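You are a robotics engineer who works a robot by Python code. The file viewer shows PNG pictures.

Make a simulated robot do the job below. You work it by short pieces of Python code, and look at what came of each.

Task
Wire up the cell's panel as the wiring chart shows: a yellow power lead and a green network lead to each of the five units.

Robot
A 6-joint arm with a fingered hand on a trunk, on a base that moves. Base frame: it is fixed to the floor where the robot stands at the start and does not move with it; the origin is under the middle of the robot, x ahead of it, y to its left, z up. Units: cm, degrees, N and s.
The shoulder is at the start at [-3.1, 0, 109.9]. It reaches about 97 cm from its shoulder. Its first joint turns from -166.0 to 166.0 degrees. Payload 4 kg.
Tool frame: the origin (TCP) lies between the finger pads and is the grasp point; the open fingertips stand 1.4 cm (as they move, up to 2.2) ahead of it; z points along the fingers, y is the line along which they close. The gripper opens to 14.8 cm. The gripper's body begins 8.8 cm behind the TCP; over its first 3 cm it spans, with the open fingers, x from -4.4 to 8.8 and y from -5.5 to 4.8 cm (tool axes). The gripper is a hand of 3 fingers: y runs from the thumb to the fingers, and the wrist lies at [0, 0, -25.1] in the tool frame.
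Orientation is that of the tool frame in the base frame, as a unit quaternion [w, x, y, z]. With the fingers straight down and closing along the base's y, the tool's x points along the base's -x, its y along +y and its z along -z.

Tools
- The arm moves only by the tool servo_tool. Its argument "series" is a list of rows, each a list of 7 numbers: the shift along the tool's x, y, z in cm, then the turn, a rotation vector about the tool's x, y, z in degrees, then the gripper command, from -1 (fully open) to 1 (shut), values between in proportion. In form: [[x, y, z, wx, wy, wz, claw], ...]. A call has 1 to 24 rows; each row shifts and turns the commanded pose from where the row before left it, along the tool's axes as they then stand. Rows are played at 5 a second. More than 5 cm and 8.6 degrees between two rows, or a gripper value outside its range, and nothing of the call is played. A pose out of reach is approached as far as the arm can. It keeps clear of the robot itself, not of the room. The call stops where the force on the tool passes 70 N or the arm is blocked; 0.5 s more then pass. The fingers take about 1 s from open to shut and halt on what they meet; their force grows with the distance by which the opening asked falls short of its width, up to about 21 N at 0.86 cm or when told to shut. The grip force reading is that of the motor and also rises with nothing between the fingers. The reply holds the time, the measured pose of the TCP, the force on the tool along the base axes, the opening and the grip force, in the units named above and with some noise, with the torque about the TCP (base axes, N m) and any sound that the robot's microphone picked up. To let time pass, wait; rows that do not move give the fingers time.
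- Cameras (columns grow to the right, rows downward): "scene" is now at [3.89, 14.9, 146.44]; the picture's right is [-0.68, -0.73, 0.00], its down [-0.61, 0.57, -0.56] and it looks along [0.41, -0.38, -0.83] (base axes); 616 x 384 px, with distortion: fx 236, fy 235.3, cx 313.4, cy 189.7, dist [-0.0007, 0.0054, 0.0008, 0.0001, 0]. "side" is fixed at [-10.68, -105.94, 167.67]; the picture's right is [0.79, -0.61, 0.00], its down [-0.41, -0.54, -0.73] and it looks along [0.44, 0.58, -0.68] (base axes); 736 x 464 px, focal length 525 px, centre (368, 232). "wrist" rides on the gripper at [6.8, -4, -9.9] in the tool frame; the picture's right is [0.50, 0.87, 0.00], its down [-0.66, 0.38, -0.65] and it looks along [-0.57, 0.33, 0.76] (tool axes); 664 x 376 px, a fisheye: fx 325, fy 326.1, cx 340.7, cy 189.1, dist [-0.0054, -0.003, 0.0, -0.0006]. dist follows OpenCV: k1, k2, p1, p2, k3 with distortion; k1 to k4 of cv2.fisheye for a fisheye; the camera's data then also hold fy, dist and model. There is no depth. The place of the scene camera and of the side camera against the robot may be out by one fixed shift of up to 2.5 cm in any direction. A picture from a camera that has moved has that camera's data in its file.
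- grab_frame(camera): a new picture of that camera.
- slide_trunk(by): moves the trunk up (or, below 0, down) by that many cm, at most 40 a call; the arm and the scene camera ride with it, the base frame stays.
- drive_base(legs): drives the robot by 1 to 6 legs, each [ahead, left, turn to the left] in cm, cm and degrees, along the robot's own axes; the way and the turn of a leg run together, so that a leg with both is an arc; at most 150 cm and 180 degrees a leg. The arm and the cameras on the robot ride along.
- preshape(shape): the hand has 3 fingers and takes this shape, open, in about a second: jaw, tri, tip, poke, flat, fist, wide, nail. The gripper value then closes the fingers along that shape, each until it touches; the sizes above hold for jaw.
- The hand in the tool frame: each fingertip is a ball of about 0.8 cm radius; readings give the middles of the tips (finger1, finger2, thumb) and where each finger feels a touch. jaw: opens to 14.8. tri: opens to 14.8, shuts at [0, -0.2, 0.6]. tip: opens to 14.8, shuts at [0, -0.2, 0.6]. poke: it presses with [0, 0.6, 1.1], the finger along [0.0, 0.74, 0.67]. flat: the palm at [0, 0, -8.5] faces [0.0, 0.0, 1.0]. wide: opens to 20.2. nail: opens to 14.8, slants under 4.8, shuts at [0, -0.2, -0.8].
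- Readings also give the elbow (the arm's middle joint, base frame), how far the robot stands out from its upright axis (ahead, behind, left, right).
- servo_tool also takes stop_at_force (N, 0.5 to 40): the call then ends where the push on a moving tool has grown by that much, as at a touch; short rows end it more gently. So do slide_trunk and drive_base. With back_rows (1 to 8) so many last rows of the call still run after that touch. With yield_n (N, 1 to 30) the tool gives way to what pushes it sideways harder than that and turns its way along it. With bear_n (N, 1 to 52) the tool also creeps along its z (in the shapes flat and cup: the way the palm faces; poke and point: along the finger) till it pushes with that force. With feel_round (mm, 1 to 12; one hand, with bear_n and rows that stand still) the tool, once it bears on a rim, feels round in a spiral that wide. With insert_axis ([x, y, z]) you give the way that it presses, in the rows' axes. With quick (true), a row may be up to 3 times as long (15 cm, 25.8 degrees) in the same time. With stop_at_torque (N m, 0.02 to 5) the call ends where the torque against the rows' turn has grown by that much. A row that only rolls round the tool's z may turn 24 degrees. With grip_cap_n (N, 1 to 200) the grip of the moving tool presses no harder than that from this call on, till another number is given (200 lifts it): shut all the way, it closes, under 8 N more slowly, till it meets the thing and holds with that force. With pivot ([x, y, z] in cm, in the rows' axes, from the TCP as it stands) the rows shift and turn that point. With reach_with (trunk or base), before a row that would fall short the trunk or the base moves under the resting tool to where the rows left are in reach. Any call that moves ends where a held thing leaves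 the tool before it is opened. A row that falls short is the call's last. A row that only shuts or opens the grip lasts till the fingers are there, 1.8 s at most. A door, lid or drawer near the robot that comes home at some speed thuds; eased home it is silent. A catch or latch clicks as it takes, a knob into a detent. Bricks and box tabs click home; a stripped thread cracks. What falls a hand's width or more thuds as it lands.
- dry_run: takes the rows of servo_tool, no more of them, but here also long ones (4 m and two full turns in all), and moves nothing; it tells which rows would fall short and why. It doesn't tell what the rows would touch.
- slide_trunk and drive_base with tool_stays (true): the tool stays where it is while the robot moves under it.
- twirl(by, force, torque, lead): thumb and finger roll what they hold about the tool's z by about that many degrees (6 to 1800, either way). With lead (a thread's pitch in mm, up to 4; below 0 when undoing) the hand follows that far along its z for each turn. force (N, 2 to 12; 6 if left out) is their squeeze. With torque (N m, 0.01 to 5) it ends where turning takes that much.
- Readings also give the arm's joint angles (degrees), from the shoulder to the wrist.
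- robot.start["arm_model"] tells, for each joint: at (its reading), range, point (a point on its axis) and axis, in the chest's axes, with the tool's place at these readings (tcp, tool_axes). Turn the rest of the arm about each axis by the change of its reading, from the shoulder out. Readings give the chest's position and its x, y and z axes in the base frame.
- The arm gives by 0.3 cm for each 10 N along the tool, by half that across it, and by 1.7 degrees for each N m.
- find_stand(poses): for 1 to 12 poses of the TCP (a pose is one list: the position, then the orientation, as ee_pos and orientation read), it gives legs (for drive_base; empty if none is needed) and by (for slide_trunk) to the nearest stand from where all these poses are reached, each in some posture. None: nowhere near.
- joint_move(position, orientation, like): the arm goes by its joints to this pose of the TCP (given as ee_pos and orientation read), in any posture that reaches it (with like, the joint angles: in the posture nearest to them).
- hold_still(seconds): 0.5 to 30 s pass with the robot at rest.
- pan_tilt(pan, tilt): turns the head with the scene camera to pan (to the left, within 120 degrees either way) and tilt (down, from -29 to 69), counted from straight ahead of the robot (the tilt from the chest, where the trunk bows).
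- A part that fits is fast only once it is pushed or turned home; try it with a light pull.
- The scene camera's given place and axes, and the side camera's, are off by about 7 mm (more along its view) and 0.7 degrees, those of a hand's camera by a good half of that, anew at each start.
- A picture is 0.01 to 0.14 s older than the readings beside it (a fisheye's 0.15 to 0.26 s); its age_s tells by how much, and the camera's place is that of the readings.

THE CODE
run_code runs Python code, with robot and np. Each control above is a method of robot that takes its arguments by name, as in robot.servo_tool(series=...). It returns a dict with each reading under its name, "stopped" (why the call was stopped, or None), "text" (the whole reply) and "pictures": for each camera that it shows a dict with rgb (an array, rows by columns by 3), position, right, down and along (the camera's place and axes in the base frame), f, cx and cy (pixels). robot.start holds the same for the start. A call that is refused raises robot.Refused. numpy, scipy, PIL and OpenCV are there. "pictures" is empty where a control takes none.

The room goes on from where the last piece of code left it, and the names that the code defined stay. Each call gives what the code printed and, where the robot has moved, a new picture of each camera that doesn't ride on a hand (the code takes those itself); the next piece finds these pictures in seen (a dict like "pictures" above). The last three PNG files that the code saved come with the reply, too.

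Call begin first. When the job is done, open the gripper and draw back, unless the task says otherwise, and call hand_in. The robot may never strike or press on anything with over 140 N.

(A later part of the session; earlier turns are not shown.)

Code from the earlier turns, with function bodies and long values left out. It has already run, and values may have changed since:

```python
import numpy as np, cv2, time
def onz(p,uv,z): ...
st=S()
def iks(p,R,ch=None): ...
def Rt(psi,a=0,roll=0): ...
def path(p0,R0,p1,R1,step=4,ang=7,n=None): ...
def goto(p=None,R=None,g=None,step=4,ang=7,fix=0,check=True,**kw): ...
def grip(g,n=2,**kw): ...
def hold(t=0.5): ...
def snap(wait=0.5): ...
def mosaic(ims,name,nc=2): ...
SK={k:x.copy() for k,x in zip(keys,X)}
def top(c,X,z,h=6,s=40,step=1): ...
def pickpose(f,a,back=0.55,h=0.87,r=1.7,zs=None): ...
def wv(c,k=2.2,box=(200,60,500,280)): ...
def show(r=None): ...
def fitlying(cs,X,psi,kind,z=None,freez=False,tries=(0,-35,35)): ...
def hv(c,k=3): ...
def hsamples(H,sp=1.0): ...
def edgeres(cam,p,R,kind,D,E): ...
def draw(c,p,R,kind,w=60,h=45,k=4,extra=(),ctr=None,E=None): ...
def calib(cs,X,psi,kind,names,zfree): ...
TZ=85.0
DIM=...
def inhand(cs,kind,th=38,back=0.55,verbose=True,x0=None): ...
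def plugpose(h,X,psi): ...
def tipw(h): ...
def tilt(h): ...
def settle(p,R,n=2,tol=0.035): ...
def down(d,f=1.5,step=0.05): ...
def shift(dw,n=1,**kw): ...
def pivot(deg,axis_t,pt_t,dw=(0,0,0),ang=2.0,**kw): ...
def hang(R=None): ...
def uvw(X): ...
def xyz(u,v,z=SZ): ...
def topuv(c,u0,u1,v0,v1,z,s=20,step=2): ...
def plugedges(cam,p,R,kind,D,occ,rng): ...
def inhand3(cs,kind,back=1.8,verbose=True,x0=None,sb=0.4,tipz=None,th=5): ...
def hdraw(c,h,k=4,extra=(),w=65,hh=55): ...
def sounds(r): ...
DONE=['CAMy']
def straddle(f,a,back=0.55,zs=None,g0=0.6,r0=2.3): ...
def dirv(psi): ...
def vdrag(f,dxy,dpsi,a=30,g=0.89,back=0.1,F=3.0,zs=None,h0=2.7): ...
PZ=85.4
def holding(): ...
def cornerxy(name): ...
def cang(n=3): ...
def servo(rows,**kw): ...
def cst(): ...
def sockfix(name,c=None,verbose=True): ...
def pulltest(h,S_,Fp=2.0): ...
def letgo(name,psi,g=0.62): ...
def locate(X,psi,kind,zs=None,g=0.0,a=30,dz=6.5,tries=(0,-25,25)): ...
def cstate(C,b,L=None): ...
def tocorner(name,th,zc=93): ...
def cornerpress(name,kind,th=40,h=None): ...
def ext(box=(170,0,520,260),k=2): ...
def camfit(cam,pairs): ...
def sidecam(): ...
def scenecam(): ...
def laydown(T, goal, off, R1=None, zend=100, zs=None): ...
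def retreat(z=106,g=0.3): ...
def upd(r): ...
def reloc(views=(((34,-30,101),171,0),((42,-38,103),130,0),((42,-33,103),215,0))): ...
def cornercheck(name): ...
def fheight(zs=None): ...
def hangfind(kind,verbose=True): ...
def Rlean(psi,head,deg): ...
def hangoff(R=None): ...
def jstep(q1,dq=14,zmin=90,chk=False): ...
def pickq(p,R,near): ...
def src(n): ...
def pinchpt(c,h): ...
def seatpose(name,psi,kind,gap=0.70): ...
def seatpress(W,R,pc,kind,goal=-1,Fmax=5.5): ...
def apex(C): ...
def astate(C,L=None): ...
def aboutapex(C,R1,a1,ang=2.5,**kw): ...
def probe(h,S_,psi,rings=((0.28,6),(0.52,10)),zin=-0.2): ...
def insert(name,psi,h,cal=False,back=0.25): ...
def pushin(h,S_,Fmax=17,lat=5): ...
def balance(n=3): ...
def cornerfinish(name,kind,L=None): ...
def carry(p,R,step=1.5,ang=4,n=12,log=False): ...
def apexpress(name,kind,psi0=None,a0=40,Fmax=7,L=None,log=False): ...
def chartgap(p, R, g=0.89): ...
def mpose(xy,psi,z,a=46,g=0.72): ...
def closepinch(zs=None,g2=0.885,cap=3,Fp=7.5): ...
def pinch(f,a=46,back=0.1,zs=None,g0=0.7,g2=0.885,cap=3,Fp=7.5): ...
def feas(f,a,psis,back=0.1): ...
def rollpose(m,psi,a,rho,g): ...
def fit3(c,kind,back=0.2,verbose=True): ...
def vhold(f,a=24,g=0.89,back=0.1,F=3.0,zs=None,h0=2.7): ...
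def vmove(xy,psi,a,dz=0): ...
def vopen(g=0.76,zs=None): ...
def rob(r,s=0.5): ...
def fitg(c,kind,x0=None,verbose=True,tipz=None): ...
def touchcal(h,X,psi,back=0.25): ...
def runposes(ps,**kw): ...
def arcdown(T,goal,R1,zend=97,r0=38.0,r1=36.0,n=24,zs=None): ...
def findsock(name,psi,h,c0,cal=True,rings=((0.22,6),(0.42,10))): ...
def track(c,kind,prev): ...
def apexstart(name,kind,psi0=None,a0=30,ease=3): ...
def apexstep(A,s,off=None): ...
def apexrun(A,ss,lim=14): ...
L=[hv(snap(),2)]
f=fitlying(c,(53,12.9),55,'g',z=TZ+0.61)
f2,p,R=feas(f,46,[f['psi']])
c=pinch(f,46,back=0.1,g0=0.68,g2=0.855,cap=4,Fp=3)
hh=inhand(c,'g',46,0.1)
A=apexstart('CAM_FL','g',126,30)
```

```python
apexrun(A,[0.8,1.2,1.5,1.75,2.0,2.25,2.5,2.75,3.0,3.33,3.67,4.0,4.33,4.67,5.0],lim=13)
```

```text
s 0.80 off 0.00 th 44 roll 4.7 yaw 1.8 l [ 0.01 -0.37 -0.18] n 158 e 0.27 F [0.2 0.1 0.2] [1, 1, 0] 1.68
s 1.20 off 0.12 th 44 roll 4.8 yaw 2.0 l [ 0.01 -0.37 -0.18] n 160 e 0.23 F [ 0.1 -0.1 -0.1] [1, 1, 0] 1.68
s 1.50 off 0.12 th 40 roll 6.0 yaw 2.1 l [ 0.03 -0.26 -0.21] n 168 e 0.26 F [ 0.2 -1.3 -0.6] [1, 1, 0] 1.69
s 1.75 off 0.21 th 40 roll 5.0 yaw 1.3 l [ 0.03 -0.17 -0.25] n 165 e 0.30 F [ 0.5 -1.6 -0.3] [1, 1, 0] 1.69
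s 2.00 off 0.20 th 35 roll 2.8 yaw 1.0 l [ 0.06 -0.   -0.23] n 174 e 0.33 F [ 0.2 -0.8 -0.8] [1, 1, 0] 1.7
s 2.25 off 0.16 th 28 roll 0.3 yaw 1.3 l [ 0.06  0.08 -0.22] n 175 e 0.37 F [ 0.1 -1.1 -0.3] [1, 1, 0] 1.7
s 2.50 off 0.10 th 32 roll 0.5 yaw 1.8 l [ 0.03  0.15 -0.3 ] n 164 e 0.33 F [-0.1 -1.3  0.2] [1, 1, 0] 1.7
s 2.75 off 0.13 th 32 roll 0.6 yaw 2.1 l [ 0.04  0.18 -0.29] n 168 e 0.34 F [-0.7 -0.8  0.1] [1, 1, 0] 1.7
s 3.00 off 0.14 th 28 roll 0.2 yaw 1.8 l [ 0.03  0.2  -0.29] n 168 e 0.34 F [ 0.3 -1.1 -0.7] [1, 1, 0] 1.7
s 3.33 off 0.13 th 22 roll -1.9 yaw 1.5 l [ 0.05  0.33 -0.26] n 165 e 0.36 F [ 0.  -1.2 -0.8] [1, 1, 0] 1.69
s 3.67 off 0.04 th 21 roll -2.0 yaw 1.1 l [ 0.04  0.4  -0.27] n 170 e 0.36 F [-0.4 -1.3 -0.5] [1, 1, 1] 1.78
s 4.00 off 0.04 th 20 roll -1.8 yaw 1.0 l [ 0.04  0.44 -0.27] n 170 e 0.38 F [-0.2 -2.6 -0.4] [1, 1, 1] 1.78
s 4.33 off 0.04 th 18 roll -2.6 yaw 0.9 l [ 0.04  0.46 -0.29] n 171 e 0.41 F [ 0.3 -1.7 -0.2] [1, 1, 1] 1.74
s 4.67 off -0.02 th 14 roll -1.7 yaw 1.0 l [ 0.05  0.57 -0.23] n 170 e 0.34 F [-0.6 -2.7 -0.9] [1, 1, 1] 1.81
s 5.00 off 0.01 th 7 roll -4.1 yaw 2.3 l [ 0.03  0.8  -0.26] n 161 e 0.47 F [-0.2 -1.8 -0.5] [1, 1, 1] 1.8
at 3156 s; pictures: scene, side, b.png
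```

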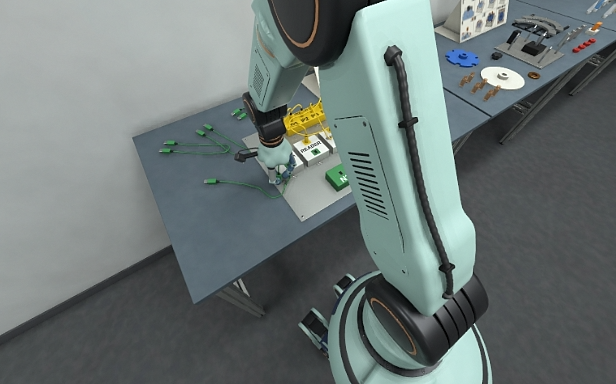

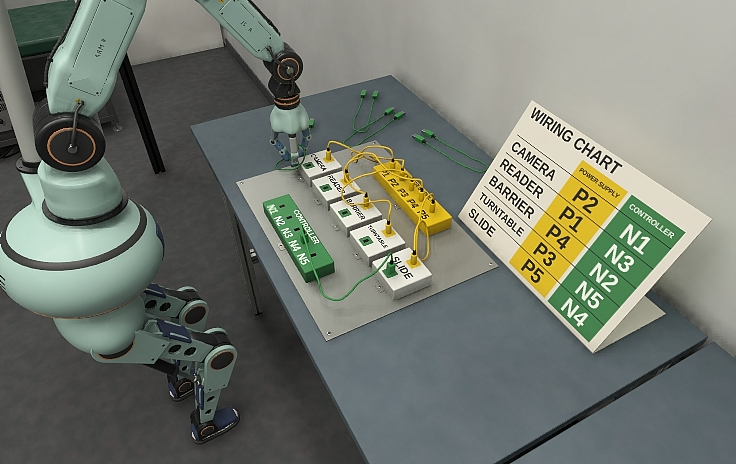

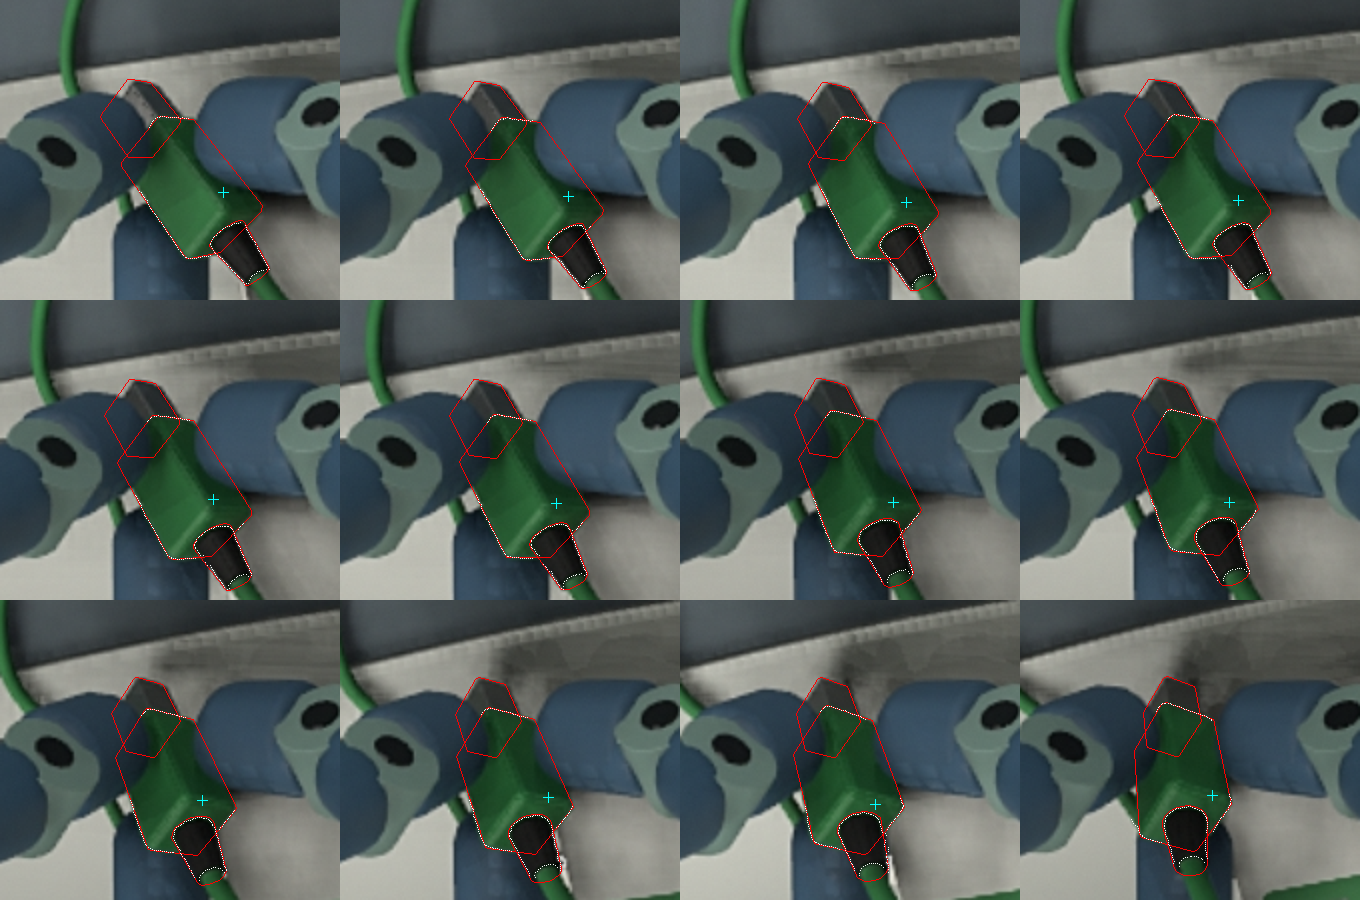

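```python
h=cornerfinish('CAM_FL','g',[]); grip(1.0,2,grip_cap_n=11); show(); print(st.q)
```

```text
out -0.15 side 0.06 z 3.23 Fb 1.6 Fz 0.1 [True, True, True] 1.91
out -0.06 side 0.10 z 2.77 Fb 0.8 Fz 0.1 [True, True, True] 1.71
balance (array([ 0.01, -0.17]), array([1.47, 1.51, 1.39]))
p [39.97 -6.25 94.6 ] F [-0.19, 0.37, -0.26] w 1.65 gf 14.5 tips [[1.33, 0.46, 0.4], [-1.21, 0.49, 0.42], [0.0, -1.24, 0.35]] {'touch': [[0.71, 0.46, 0.41], [-0.71, 0.54, 0.38], [-0.04, -0.61, 0.49]]} 
balance (array([ 0.06, -0.18]), array([1.39, 1.31, 1.24]))
fitg p [0.05 0.02 0.32] tip [ 0.02 -0.29  2.84] ang [ 6.8 -0.7 -0.2] bias -0.44 n [65, 73, 16] err 0.27
p [39.97 -6.25 94.6 ] F [-0.03, 0.0, -0.12] w 1.6 gf 8.5 tips [[1.3, 0.48, 0.49], [-1.29, 0.6, 0.49], [0.0, -1.24, 0.35]] {'touch': [[0.8, 0.47, 0.51], [-0.68, 0.69, 0.54], [0.03, -0.56, 0.54]]} 
[  8.1  14.8   0.  114.1   1.4  42.4  44.8]
at 3167 s; pictures: scene, side, a.png
```

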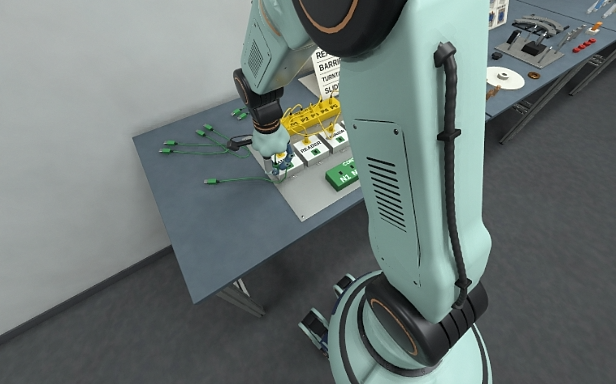

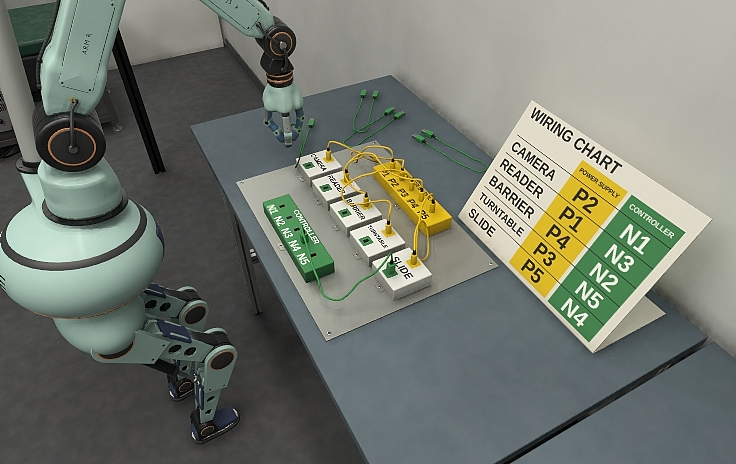

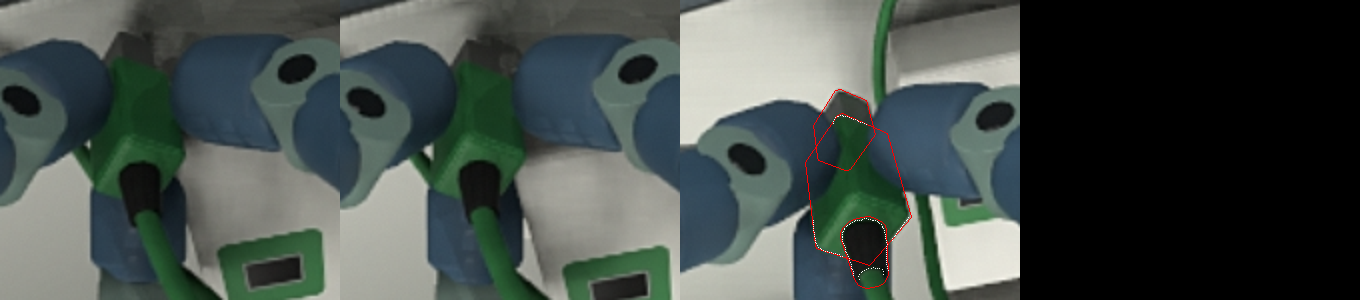

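```python
for P in ((36,-4,126),(34,-6,123),(40,0,126)):
  for psi in (170,220,261):
    for lean in (0,15,30):
        R=Rlean(psi,180,lean); q=iks(np.array(P,float),R); print(P,psi,lean,[np.round(x) for x in q[:1]])
```

```text
(36, -4, 126) 170 0 [array([ 7., -6.,  0., 87.,  1., 90.,  3.])]
(36, -4, 126) 170 15 [array([  6.,   5.,   0.,  75.,  -1., 107.,   4.])]
(36, -4, 126) 170 30 [array([  5.,  15.,   0.,  64.,  -2., 122.,   4.])]
(36, -4, 126) 220 0 [array([  7.,  -6.,   0.,  87.,   1.,  90., -47.])]
(36, -4, 126) 220 15 [array([  6.,   5.,   0.,  75.,  -1., 107., -46.])]
(36, -4, 126) 220 30 [array([  5.,  15.,   0.,  64.,  -2., 122., -46.])]
(36, -4, 126) 261 0 [array([  7.,  -6.,   0.,  87.,   1.,  90., -88.])]
(36, -4, 126) 261 15 [array([  6.,   5.,   0.,  75.,  -1., 107., -87.])]
(36, -4, 126) 261 30 [array([  5.,  15.,   0.,  64.,  -2., 122., -87.])]
(34, -6, 123) 170 0 [array([11., -9.,  0., 95.,  2., 85., -1.])]
(34, -6, 123) 170 15 [array([  9.,   1.,   0.,  84.,  -1., 100.,   1.])]
(34, -6, 123) 170 30 [array([  8.,  11.,   0.,  75.,  -3., 115.,   1.])]
(34, -6, 123) 220 0 [array([ 11.,  -9.,   0.,  95.,   2.,  85., -51.])]
(34, -6, 123) 220 15 [array([  9.,   1.,   0.,  84.,  -1., 100., -49.])]
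(34, -6, 123) 220 30 [array([  8.,  11.,   0.,  75.,  -3., 115., -49.])]
(34, -6, 123) 261 0 [array([ 11.,  -9.,   0.,  95.,   2.,  85., -92.])]
(34, -6, 123) 261 15 [array([  9.,   1.,   0.,  84.,  -1., 100., -90.])]
(34, -6, 123) 261 30 [array([  8.,  11.,   0.,  75.,  -3., 115., -90.])]
(40, 0, 126) 170 0 [array([-0.,  0.,  0., 79.,  0., 92., 10.])]
(40, 0, 126) 170 15 [array([ -0.,  11.,   0.,  65.,   0., 110.,  10.])]
(40, 0, 126) 170 30 [array([ -0.,  23.,   0.,  52.,   0., 127.,  10.])]
(40, 0, 126) 220 0 [array([ -0.,   0.,   0.,  79.,   0.,  92., -40.])]
(40, 0, 126) 220 15 [array([ -0.,  11.,   0.,  65.,   0., 110., -40.])]
(40, 0, 126) 220 30 [array([ -0.,  23.,   0.,  52.,   0., 127., -40.])]
(40, 0, 126) 261 0 [array([ -0.,   0.,   0.,  79.,   0.,  92., -81.])]
(40, 0, 126) 261 15 [array([ -0.,  11.,   0.,  65.,   0., 110., -81.])]
(40, 0, 126) 261 30 [array([ -0.,  23.,   0.,  52.,   0., 127., -81.])]
at 3167 s; pictures: none, as the robot has not moved
```

```python
runposes(path(st.p,st.R,np.array([45,5,112.]),Rlean(170,180,5),2.5,6)); runposes(path(st.p,st.R,np.array([44,4,122.]),Rlean(190,180,8),1.5,6))
runposes(path(st.p,st.R,np.array([41,1,126.]),Rlean(200,180,10),0.8,4)); runposes(path(st.p,st.R,np.array([35,-4,125.5]),Rlean(230,180,10),0.6,4)); hold(2); show()
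off=hangfind('g'); c=snap(); h=fitg(c,'g',h['x0']); mosaic([ext((170,0,450,260),3)],'b.png',1); mosaic([wv(c,2,(150,0,600,376))],'a.png',1)
```

```text
p [ 35.01  -4.   125.36] F [0.01, 0.1, -0.39] w 1.63 gf 7.9 tips [[1.3, 0.48, 0.49], [-1.29, 0.6, 0.49], [0.02, -1.31, 0.38]] {'touch': [[0.87, 0.65, 0.42], [-0.75, 0.61, 0.52], [0.02, -0.66, 0.46]]} 
hang [  5.     2.47 -36.4 ] [0.02 0.02]
fitg p [0.01 0.07 0.44] tip [ 0.02 -0.27  2.97] ang [7.7 0.2 0.5] bias -0.43 n [70, 73, 15] err 0.23
at 3180 s; pictures: scene, side, b.png, a.png
```

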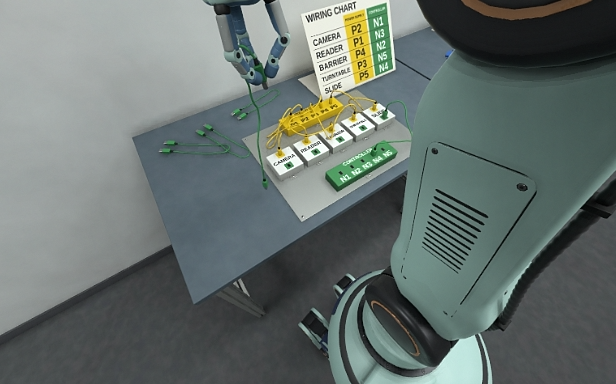

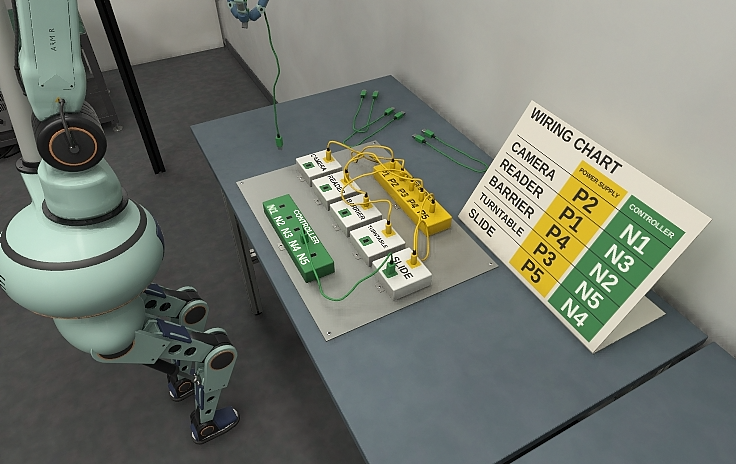

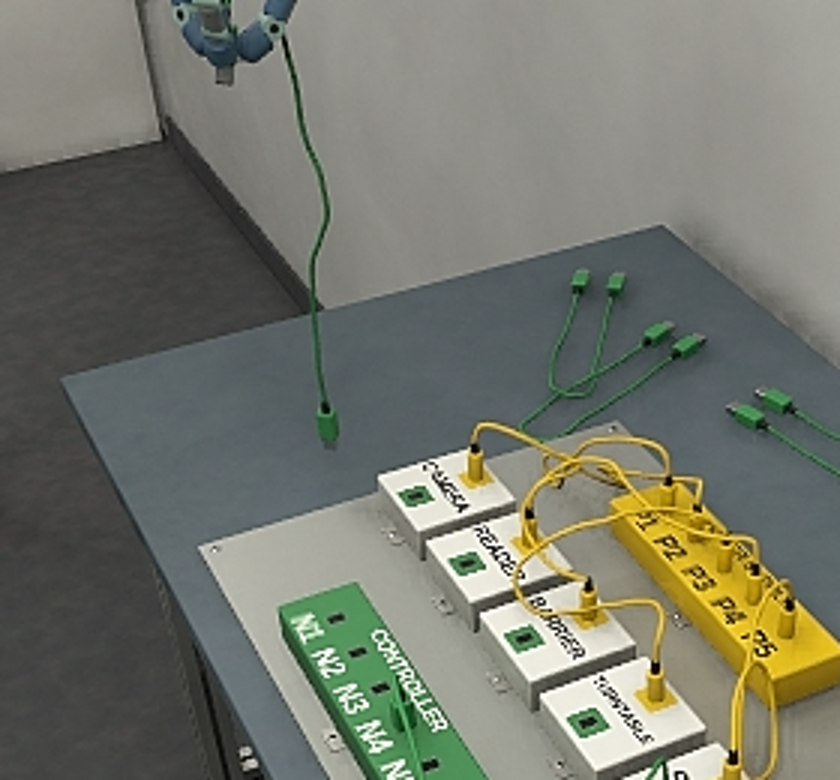

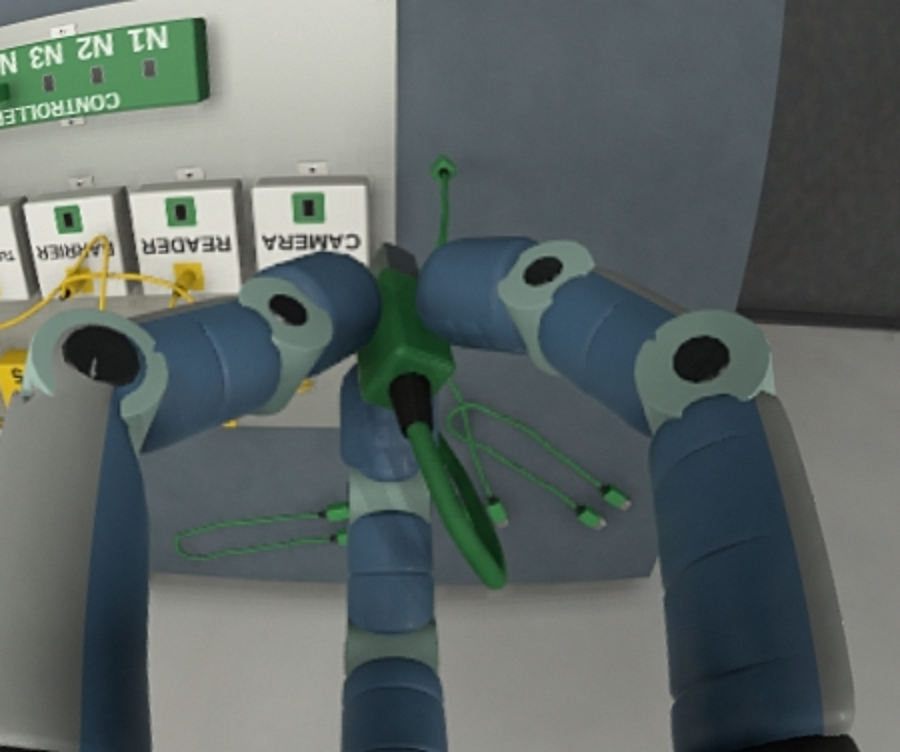

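```python
runposes(path(st.p,st.R,np.array([31,-10.5,123.5]),Rlean(261,180,14),0.6,3)); hold(1.5); off=hangfind('g'); print(st.p+off,st.q)
T=np.array([33.2,-6.0,PZ]); runposes(path(st.p,st.R,T-off+[0,0,0.3],st.R,0.4,3)); hold(1)
arcdown(T,(31.0,-41.0),Rt(261,0),zend=98,r0=35.8,r1=36.5,zs=PZ); c0=snap(); h=fitg(c0,'g',h['x0']); show()
mosaic([ext((220,130,480,340),3)],'b.png',1); mosaic([wv(c0,2,(100,0,600,376))],'a.png',1)
```

```text
hang [  3.7    4.38 -36.55] [0.02 0.02]
[34.69 -6.15 87.  ] [ 16.6  -2.4   0.   88.2  -1.7  99.2 -97.9]
drag 0.6
fitg p [0.05 0.06 0.31] tip [-0.02 -0.19  2.84] ang [ 5.7 -1.6 -1.4] bias -0.68 n [58, 74, 16] err 0.28
p [ 30.89 -40.87  97.82] F [-0.44, -0.05, -0.14] w 1.66 gf 7.5 tips [[1.3, 0.48, 0.49], [-1.21, 0.58, 0.36], [0.02, -1.31, 0.38]] {'touch': [[0.79, 0.44, 0.48], [-0.65, 0.59, 0.39], [0.0, -0.59, 0.47]]}
at 3193 s; pictures: scene, side, b.png, a.png
```

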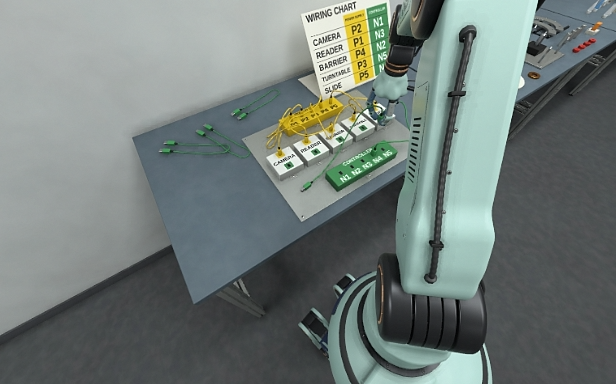

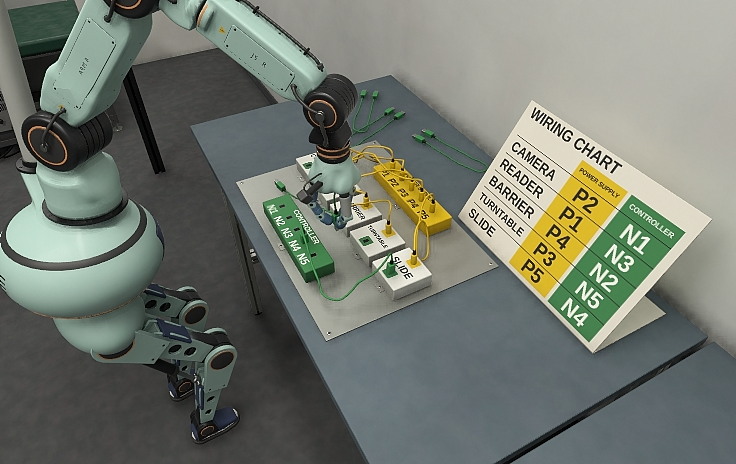

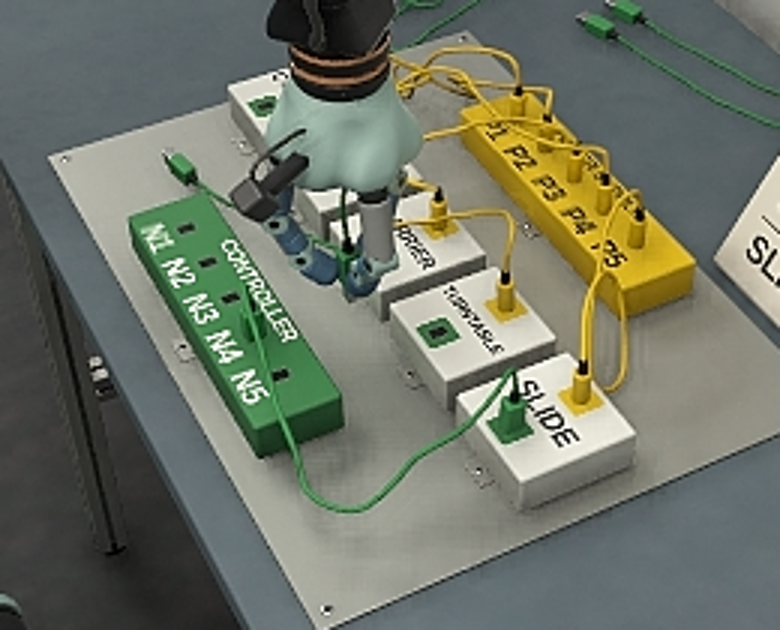

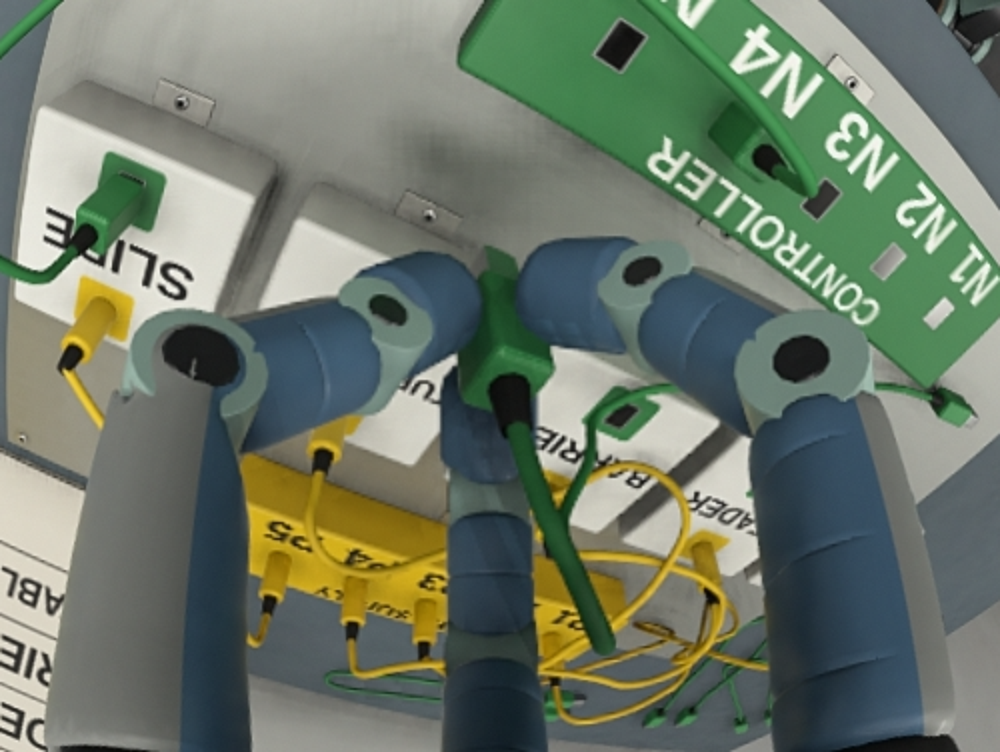

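```python
p,R=plugpose(h,SK['N5']+dirv(351)*4.5+[0,0,1.6],261); carry(p,R,1.2,4)
p,R=plugpose(h,SK['N5']+[0,0,1.6],261); goto(p,R,step=0.5,stop_at_force=3); hold(); show()
d,c=sockfix('N5'); mosaic([wv(c,2.5,(180,0,520,376))],'a.png',1); mosaic([ext((240,150,420,320),4)],'b.png',1)
```

```text
p [ 25.92 -39.12  93.23] F [-0.17, 0.13, -0.16] w 1.41 gf 7.8 tips [[1.3, 0.48, 0.49], [-1.28, 0.52, 0.47], [-0.03, -1.24, 0.56]] {'touch': [[0.85, 0.5, 0.46], [-0.68, 0.49, 0.49], [-0.02, -0.59, 0.44]]} 
socket not seen
at 3198 s; pictures: scene, side, a.png, b.png
```

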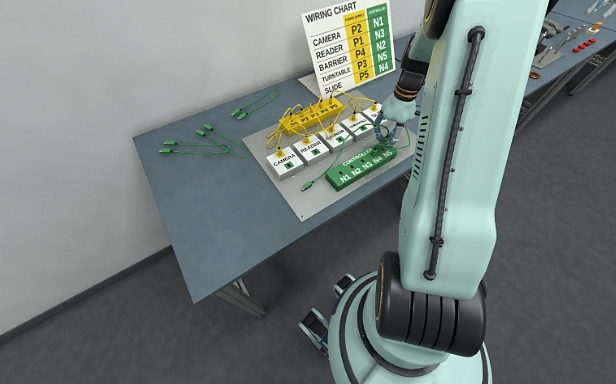

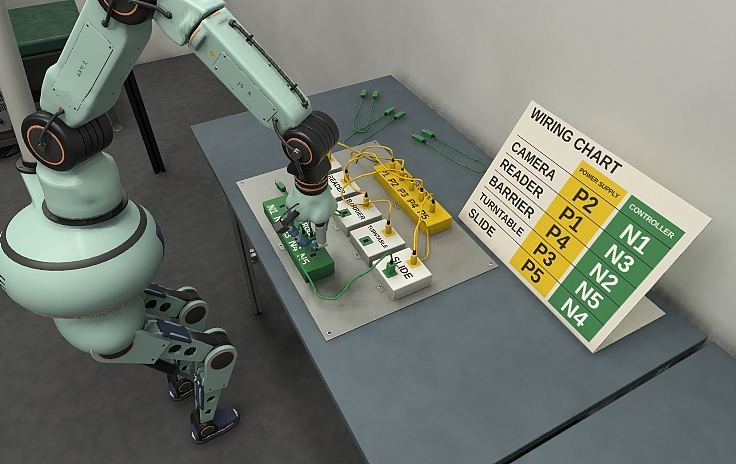

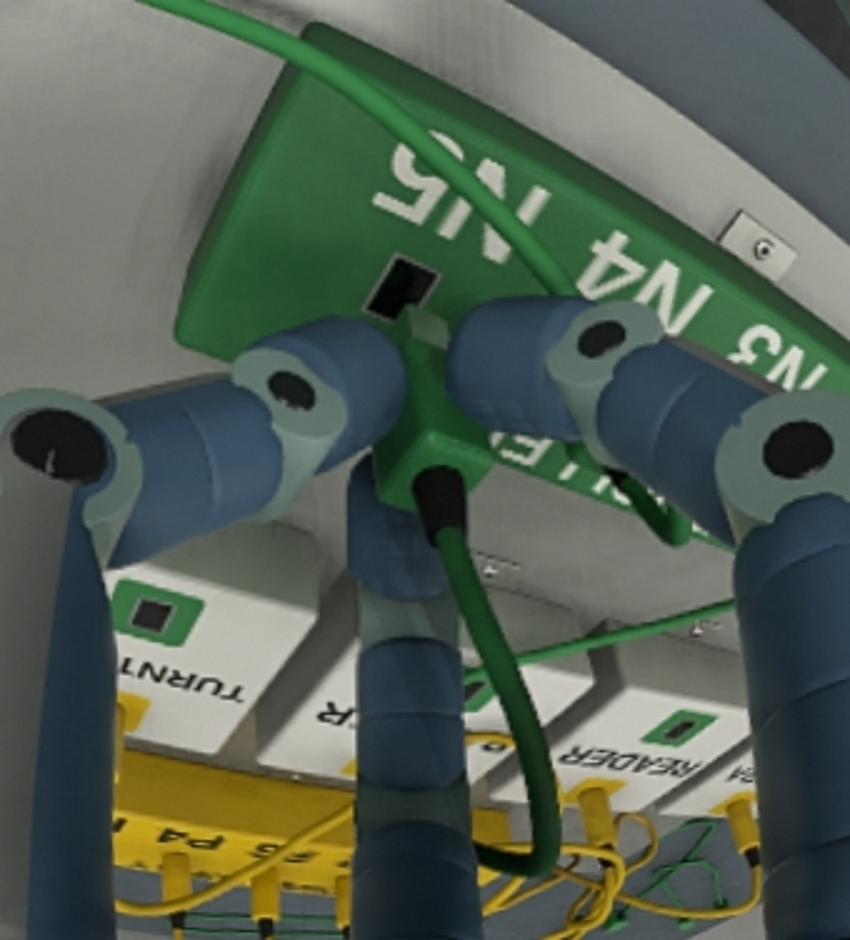

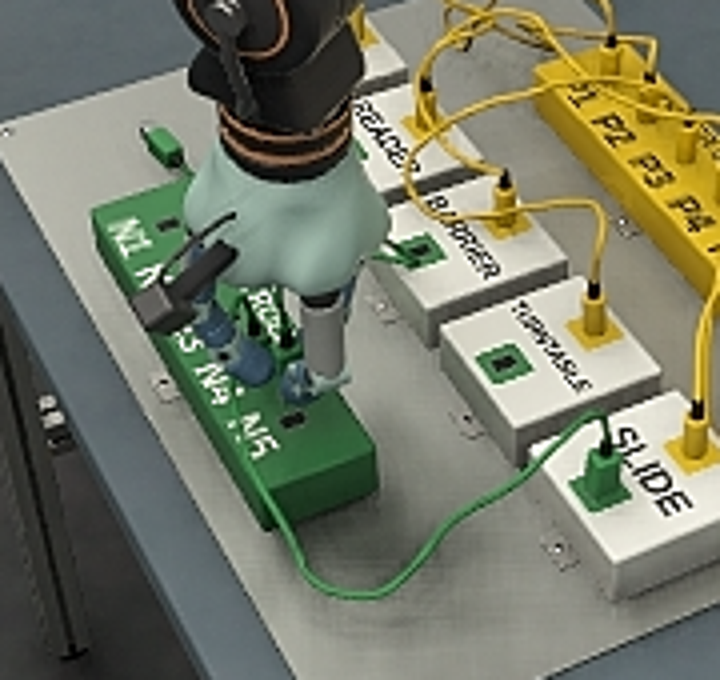

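```python
code='''
def findsock(name,psi,h,c0,cal=True,rings=((0.2,6),(0.4,10)),cd=81,zin=-0.2):
    S_=SK[name].copy(); kind=h['kind']
    p,R=plugpose(h,S_+[0,0,2.2],psi); carry(p,R,1.5,4); d,c=sockfix(name); st.L=[hdraw(c,h,3,[SK[name]])]
    if d is not None and np.linalg.norm(d)<0.35: S_=S_+0.7*d
    if cal:
        X=S_+dirv(cd)*1.35; p,R=plugpose(h,X+[0,0,0.6],psi); goto(p,R,step=1,ang=3); hold()
        down(1.2,1.5,0.06); hold(); F=st.r['mean force'][2]; dz=tipw(h)[2]-X[2]
        n=st.R.T@np.array([0,0,-1.]); dd=st.p[2]-X[2]+0.025*max(F,0); print('touch dz %.2f F %.1f'%(dz,F)); shift([0,0,0.6],2)
        h=fitg(c0,kind,h['x0'],tipz=(n,dd))
    S2=probe(h,S_,psi,rings,zin); c=snap(); st.L.append(hdraw(c,h,3,[SK[name]])); mosaic(st.L,'a.png',2)
    return h,S2
'''
open('lib57.py','w').write(code); exec(code)
h,S2=findsock('N5',261,h,c0,cd=261); print(S2); show()
```

```text
socket seen off by [0.05 0.08 0.  ]
touch dz 0.16 F 0.4
fitg p [-0.01  0.11  0.46] tip [ 0.   -0.2   2.99] ang [6.8 0.3 0.1] bias -0.43 n [57, 73, 15] err 0.35
probe [0. 0.] z -0.24 [0.24, -0.32, 0.41]
[ 25.88 -38.92  88.8 ]
p [ 25.84 -39.08  91.54] F [0.37, -0.32, 0.3] w 1.35 gf 7.5 tips [[1.3, 0.48, 0.49], [-1.28, 0.52, 0.47], [0.03, -1.1, 0.48]] {'touch': [[0.78, 0.51, 0.54], [-0.71, 0.51, 0.49], [-0.03, -0.44, 0.46]]}
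at 3210 s; pictures: scene, side, a.png
```

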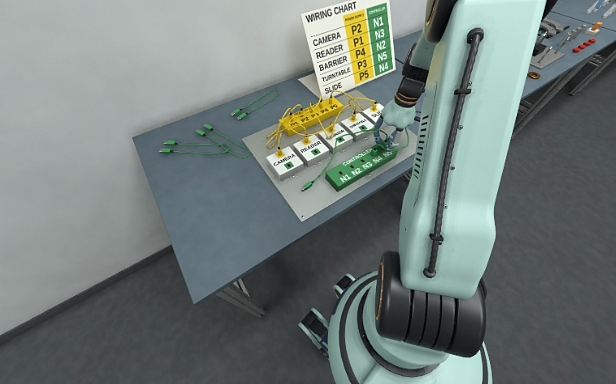

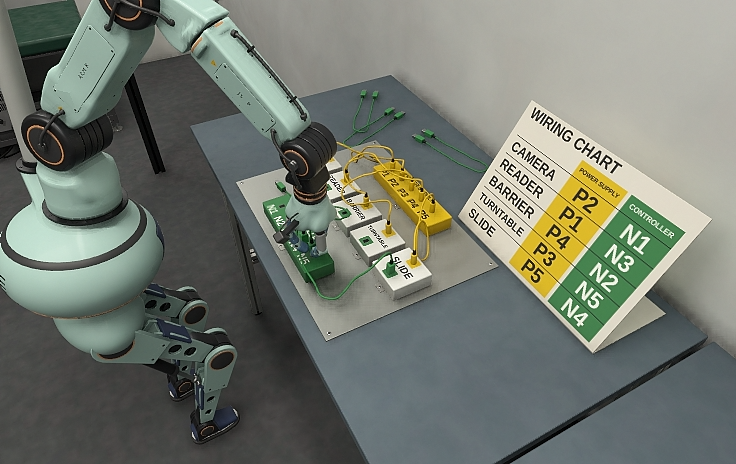

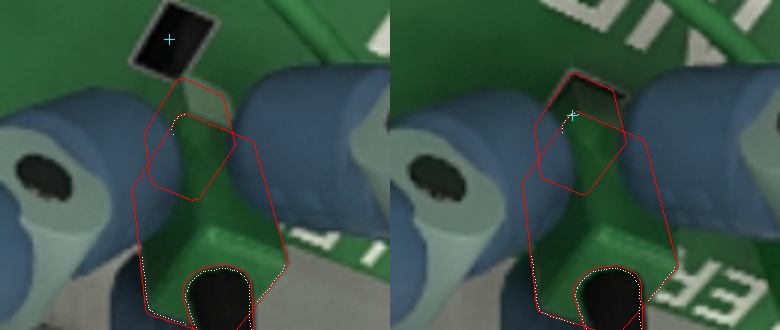

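```python
down(0.5,3.5,0.06); hold(); print(tipw(h)-S2,st.r['mean force'])
grip(1.0,2,grip_cap_n=21); ok,z=pushin(h,S2); c=snap(); L=[hdraw(c,h,4,[SK['N5']])]; show()
if ok:
    okp=pulltest(h,S2); print(okp)
    if okp:
        L=letgo('N5',81); DONE.append('N5'); retreat(); L.append(draw(snap(),SK['N5']+[0,0,1.26],Rt(81),'g',65,55,4)); mosaic([ext((220,130,480,340),3)],'b.png',1)
mosaic(L,'a.png',len(L))
```

```text
[ 0.04 -0.05 -0.35] [0.26, 0.3, 1.32]
first contact [ 0.04 -0.05 -0.35] [0.19, -0.09, 0.73]
heard snap
[(-0.43, 2.6), (-0.52, 4.7), (-0.52, 3.3), (-0.61, 3.0), (-0.7, 5.2), (-0.76, 5.3), (-0.8, 6.9), (-0.89, 9.2), (-0.98, 9.7), (-1.02, 11.2), (-1.02, 12.2), (-1.2, 13.8), (-1.37, 9.3), (-1.47, 9.7), (-1.56, 10.3), (-1.55, 11.6), (-1.59, 13.6)] F [-1.87, -2.09, 13.62] ['snap']
p [ 25.89 -39.43  90.2 ] F [-1.31, -2.08, 13.74] w 1.2 gf 21.2 tips [[1.25, 0.38, 0.49], [-1.22, 0.33, 0.46], [-0.03, -0.72, 0.34]] {'touch': [[0.82, 0.42, 0.47], [-0.66, 0.32, 0.48], [0.01, -0.25, 0.31]]} 
pull [0.51, -1.14, -2.43] rise 0.14
True
retreat [ 25.81 -39.21 106.08] [-0.12, -0.08, -0.18]
at 3249 s; pictures: scene, side, b.png, a.png
```

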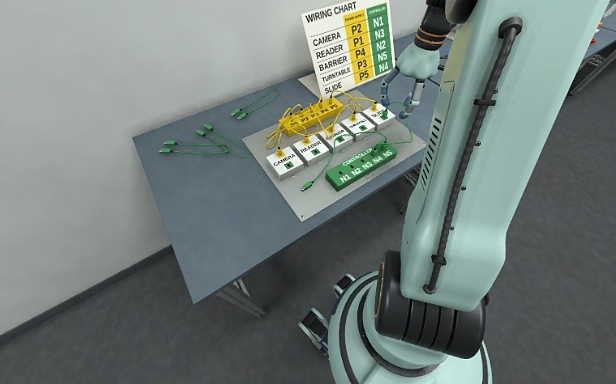

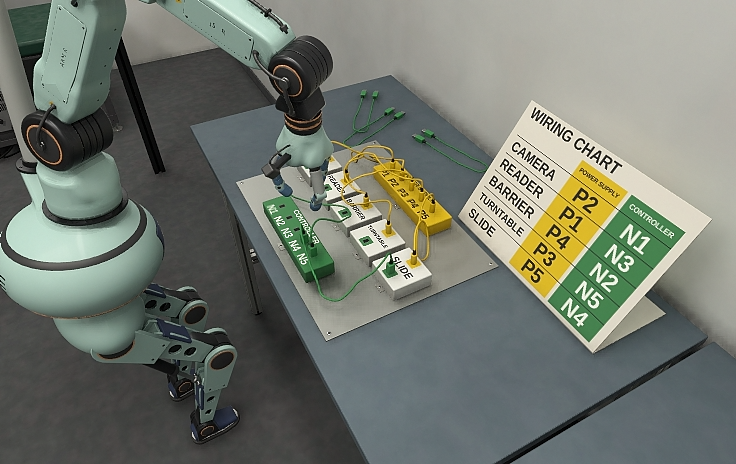

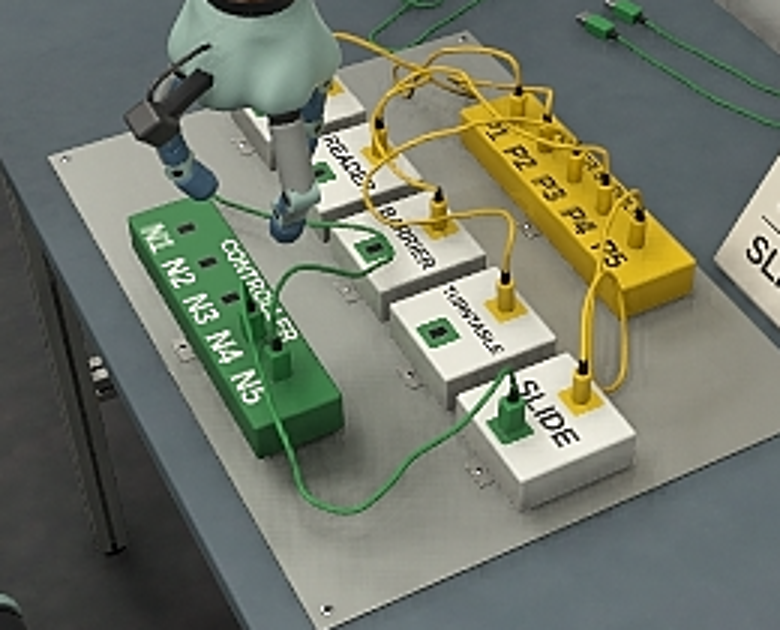

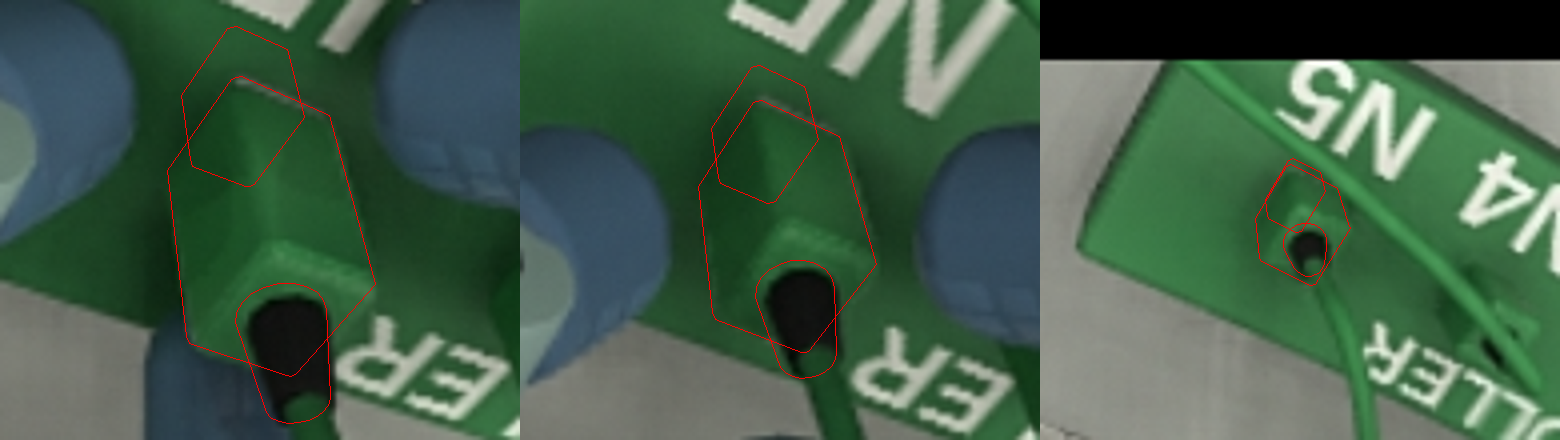

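```python
goto((32,-22,106),Rt(170,10),g=0.0); goto((33,-9,100),Rt(85,30),g=0.0)
X=onz(seen['scene'],(307,186),PZ+0.6)[0]; print(X)
goto((X[0],X[1],PZ+7.5),Rt(85,30),g=0.2); c=snap()
for k in 'gh':
    f=fitlying(c,X,85,k,z=PZ+DIM[k]['h']/2); print(k,f['x'],f['err'],f['e90'])
mosaic([top(c,X,PZ+0.7,6,50)],'a.png',1)
```

```text
[ 34.68 -12.32  86.  ]
g [ 33.45 -12.3   89.6   86.01   0.     0.  ] 1.2621999908225308 1.926437859820133
h [ 33.52 -12.32  88.78  86.12   0.     0.  ] 0.4945117809332067 0.7483983321043112
at 3256 s; pictures: scene, side, a.png
```

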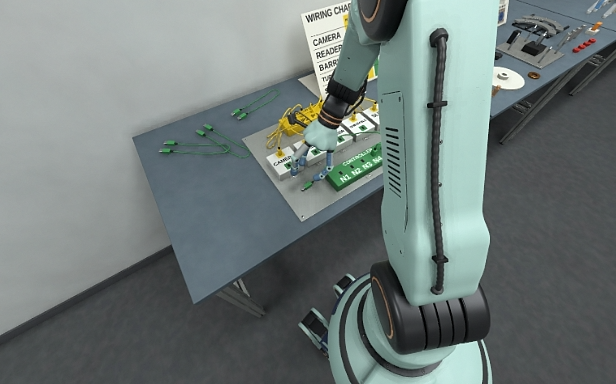

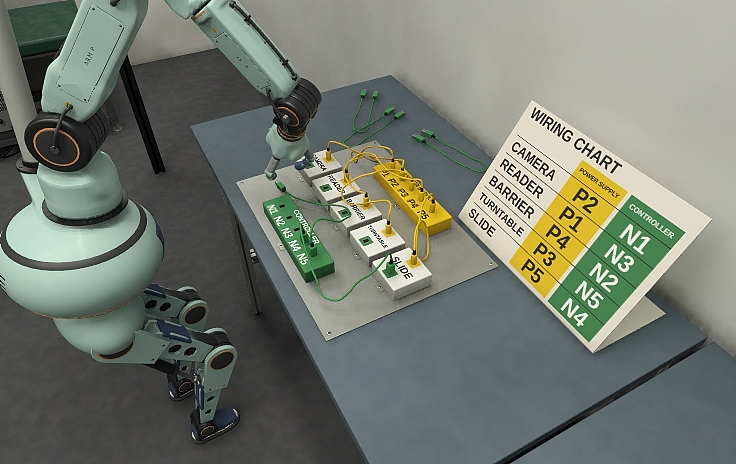

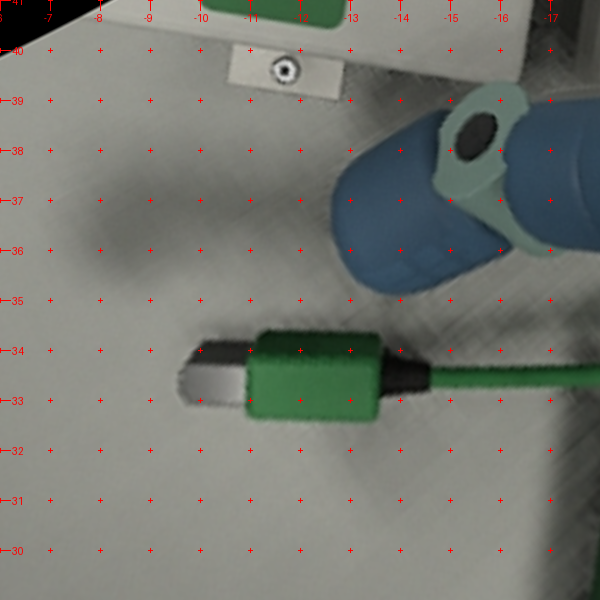

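```python
f=fitlying(c,(33.5,-12.3),89,'h',z=PZ+0.72)
L=vdrag(f,dirv(89)[:2]*4.2,0,a=28,g=0.89,back=0.1,F=2.5,zs=PZ,h0=2.9)
goto((33.6,-8.2,PZ+7.0),Rt(89,30),g=0.1); c=snap()
for k in 'gh':
    f=fitlying(c,(33.6,-8.3),89,k,z=PZ+DIM[k]['h']/2); print(k,f['x'],f['err'],f['e90'])
mosaic([top(c,(33.6,-8.3),PZ+0.7,6,50)],'a.png',1); mosaic(L,'b.png',2)
```

```text
p [ 33.52 -12.15  88.5 ] F [-0.75, -0.33, 2.56] w 0.82 gf 0.0 tips [[1.01, 0.58, 0.68], [-1.03, 0.54, 0.6], [0.02, -1.25, 0.59]] {'touch': [None, [-0.52, 1.0, 1.51], None]} 
finger height 2.26
p [33.6  -7.81 88.51] F [-0.02, -0.04, 0.18] w 0.82 gf 0.0 tips [[1.01, 0.58, 0.68], [-1.02, 0.56, 0.66], [0.02, -1.25, 0.59]] {} 
g [ 33.44 -12.24  89.7   86.01   0.     0.  ] 1.3181381132996162 2.0730814934388015
h [ 33.51 -12.15  91.49  86.12  -0.     0.  ] 0.3934684423444601 0.7864069525939026
at 3271 s; pictures: scene, side, a.png, b.png
```

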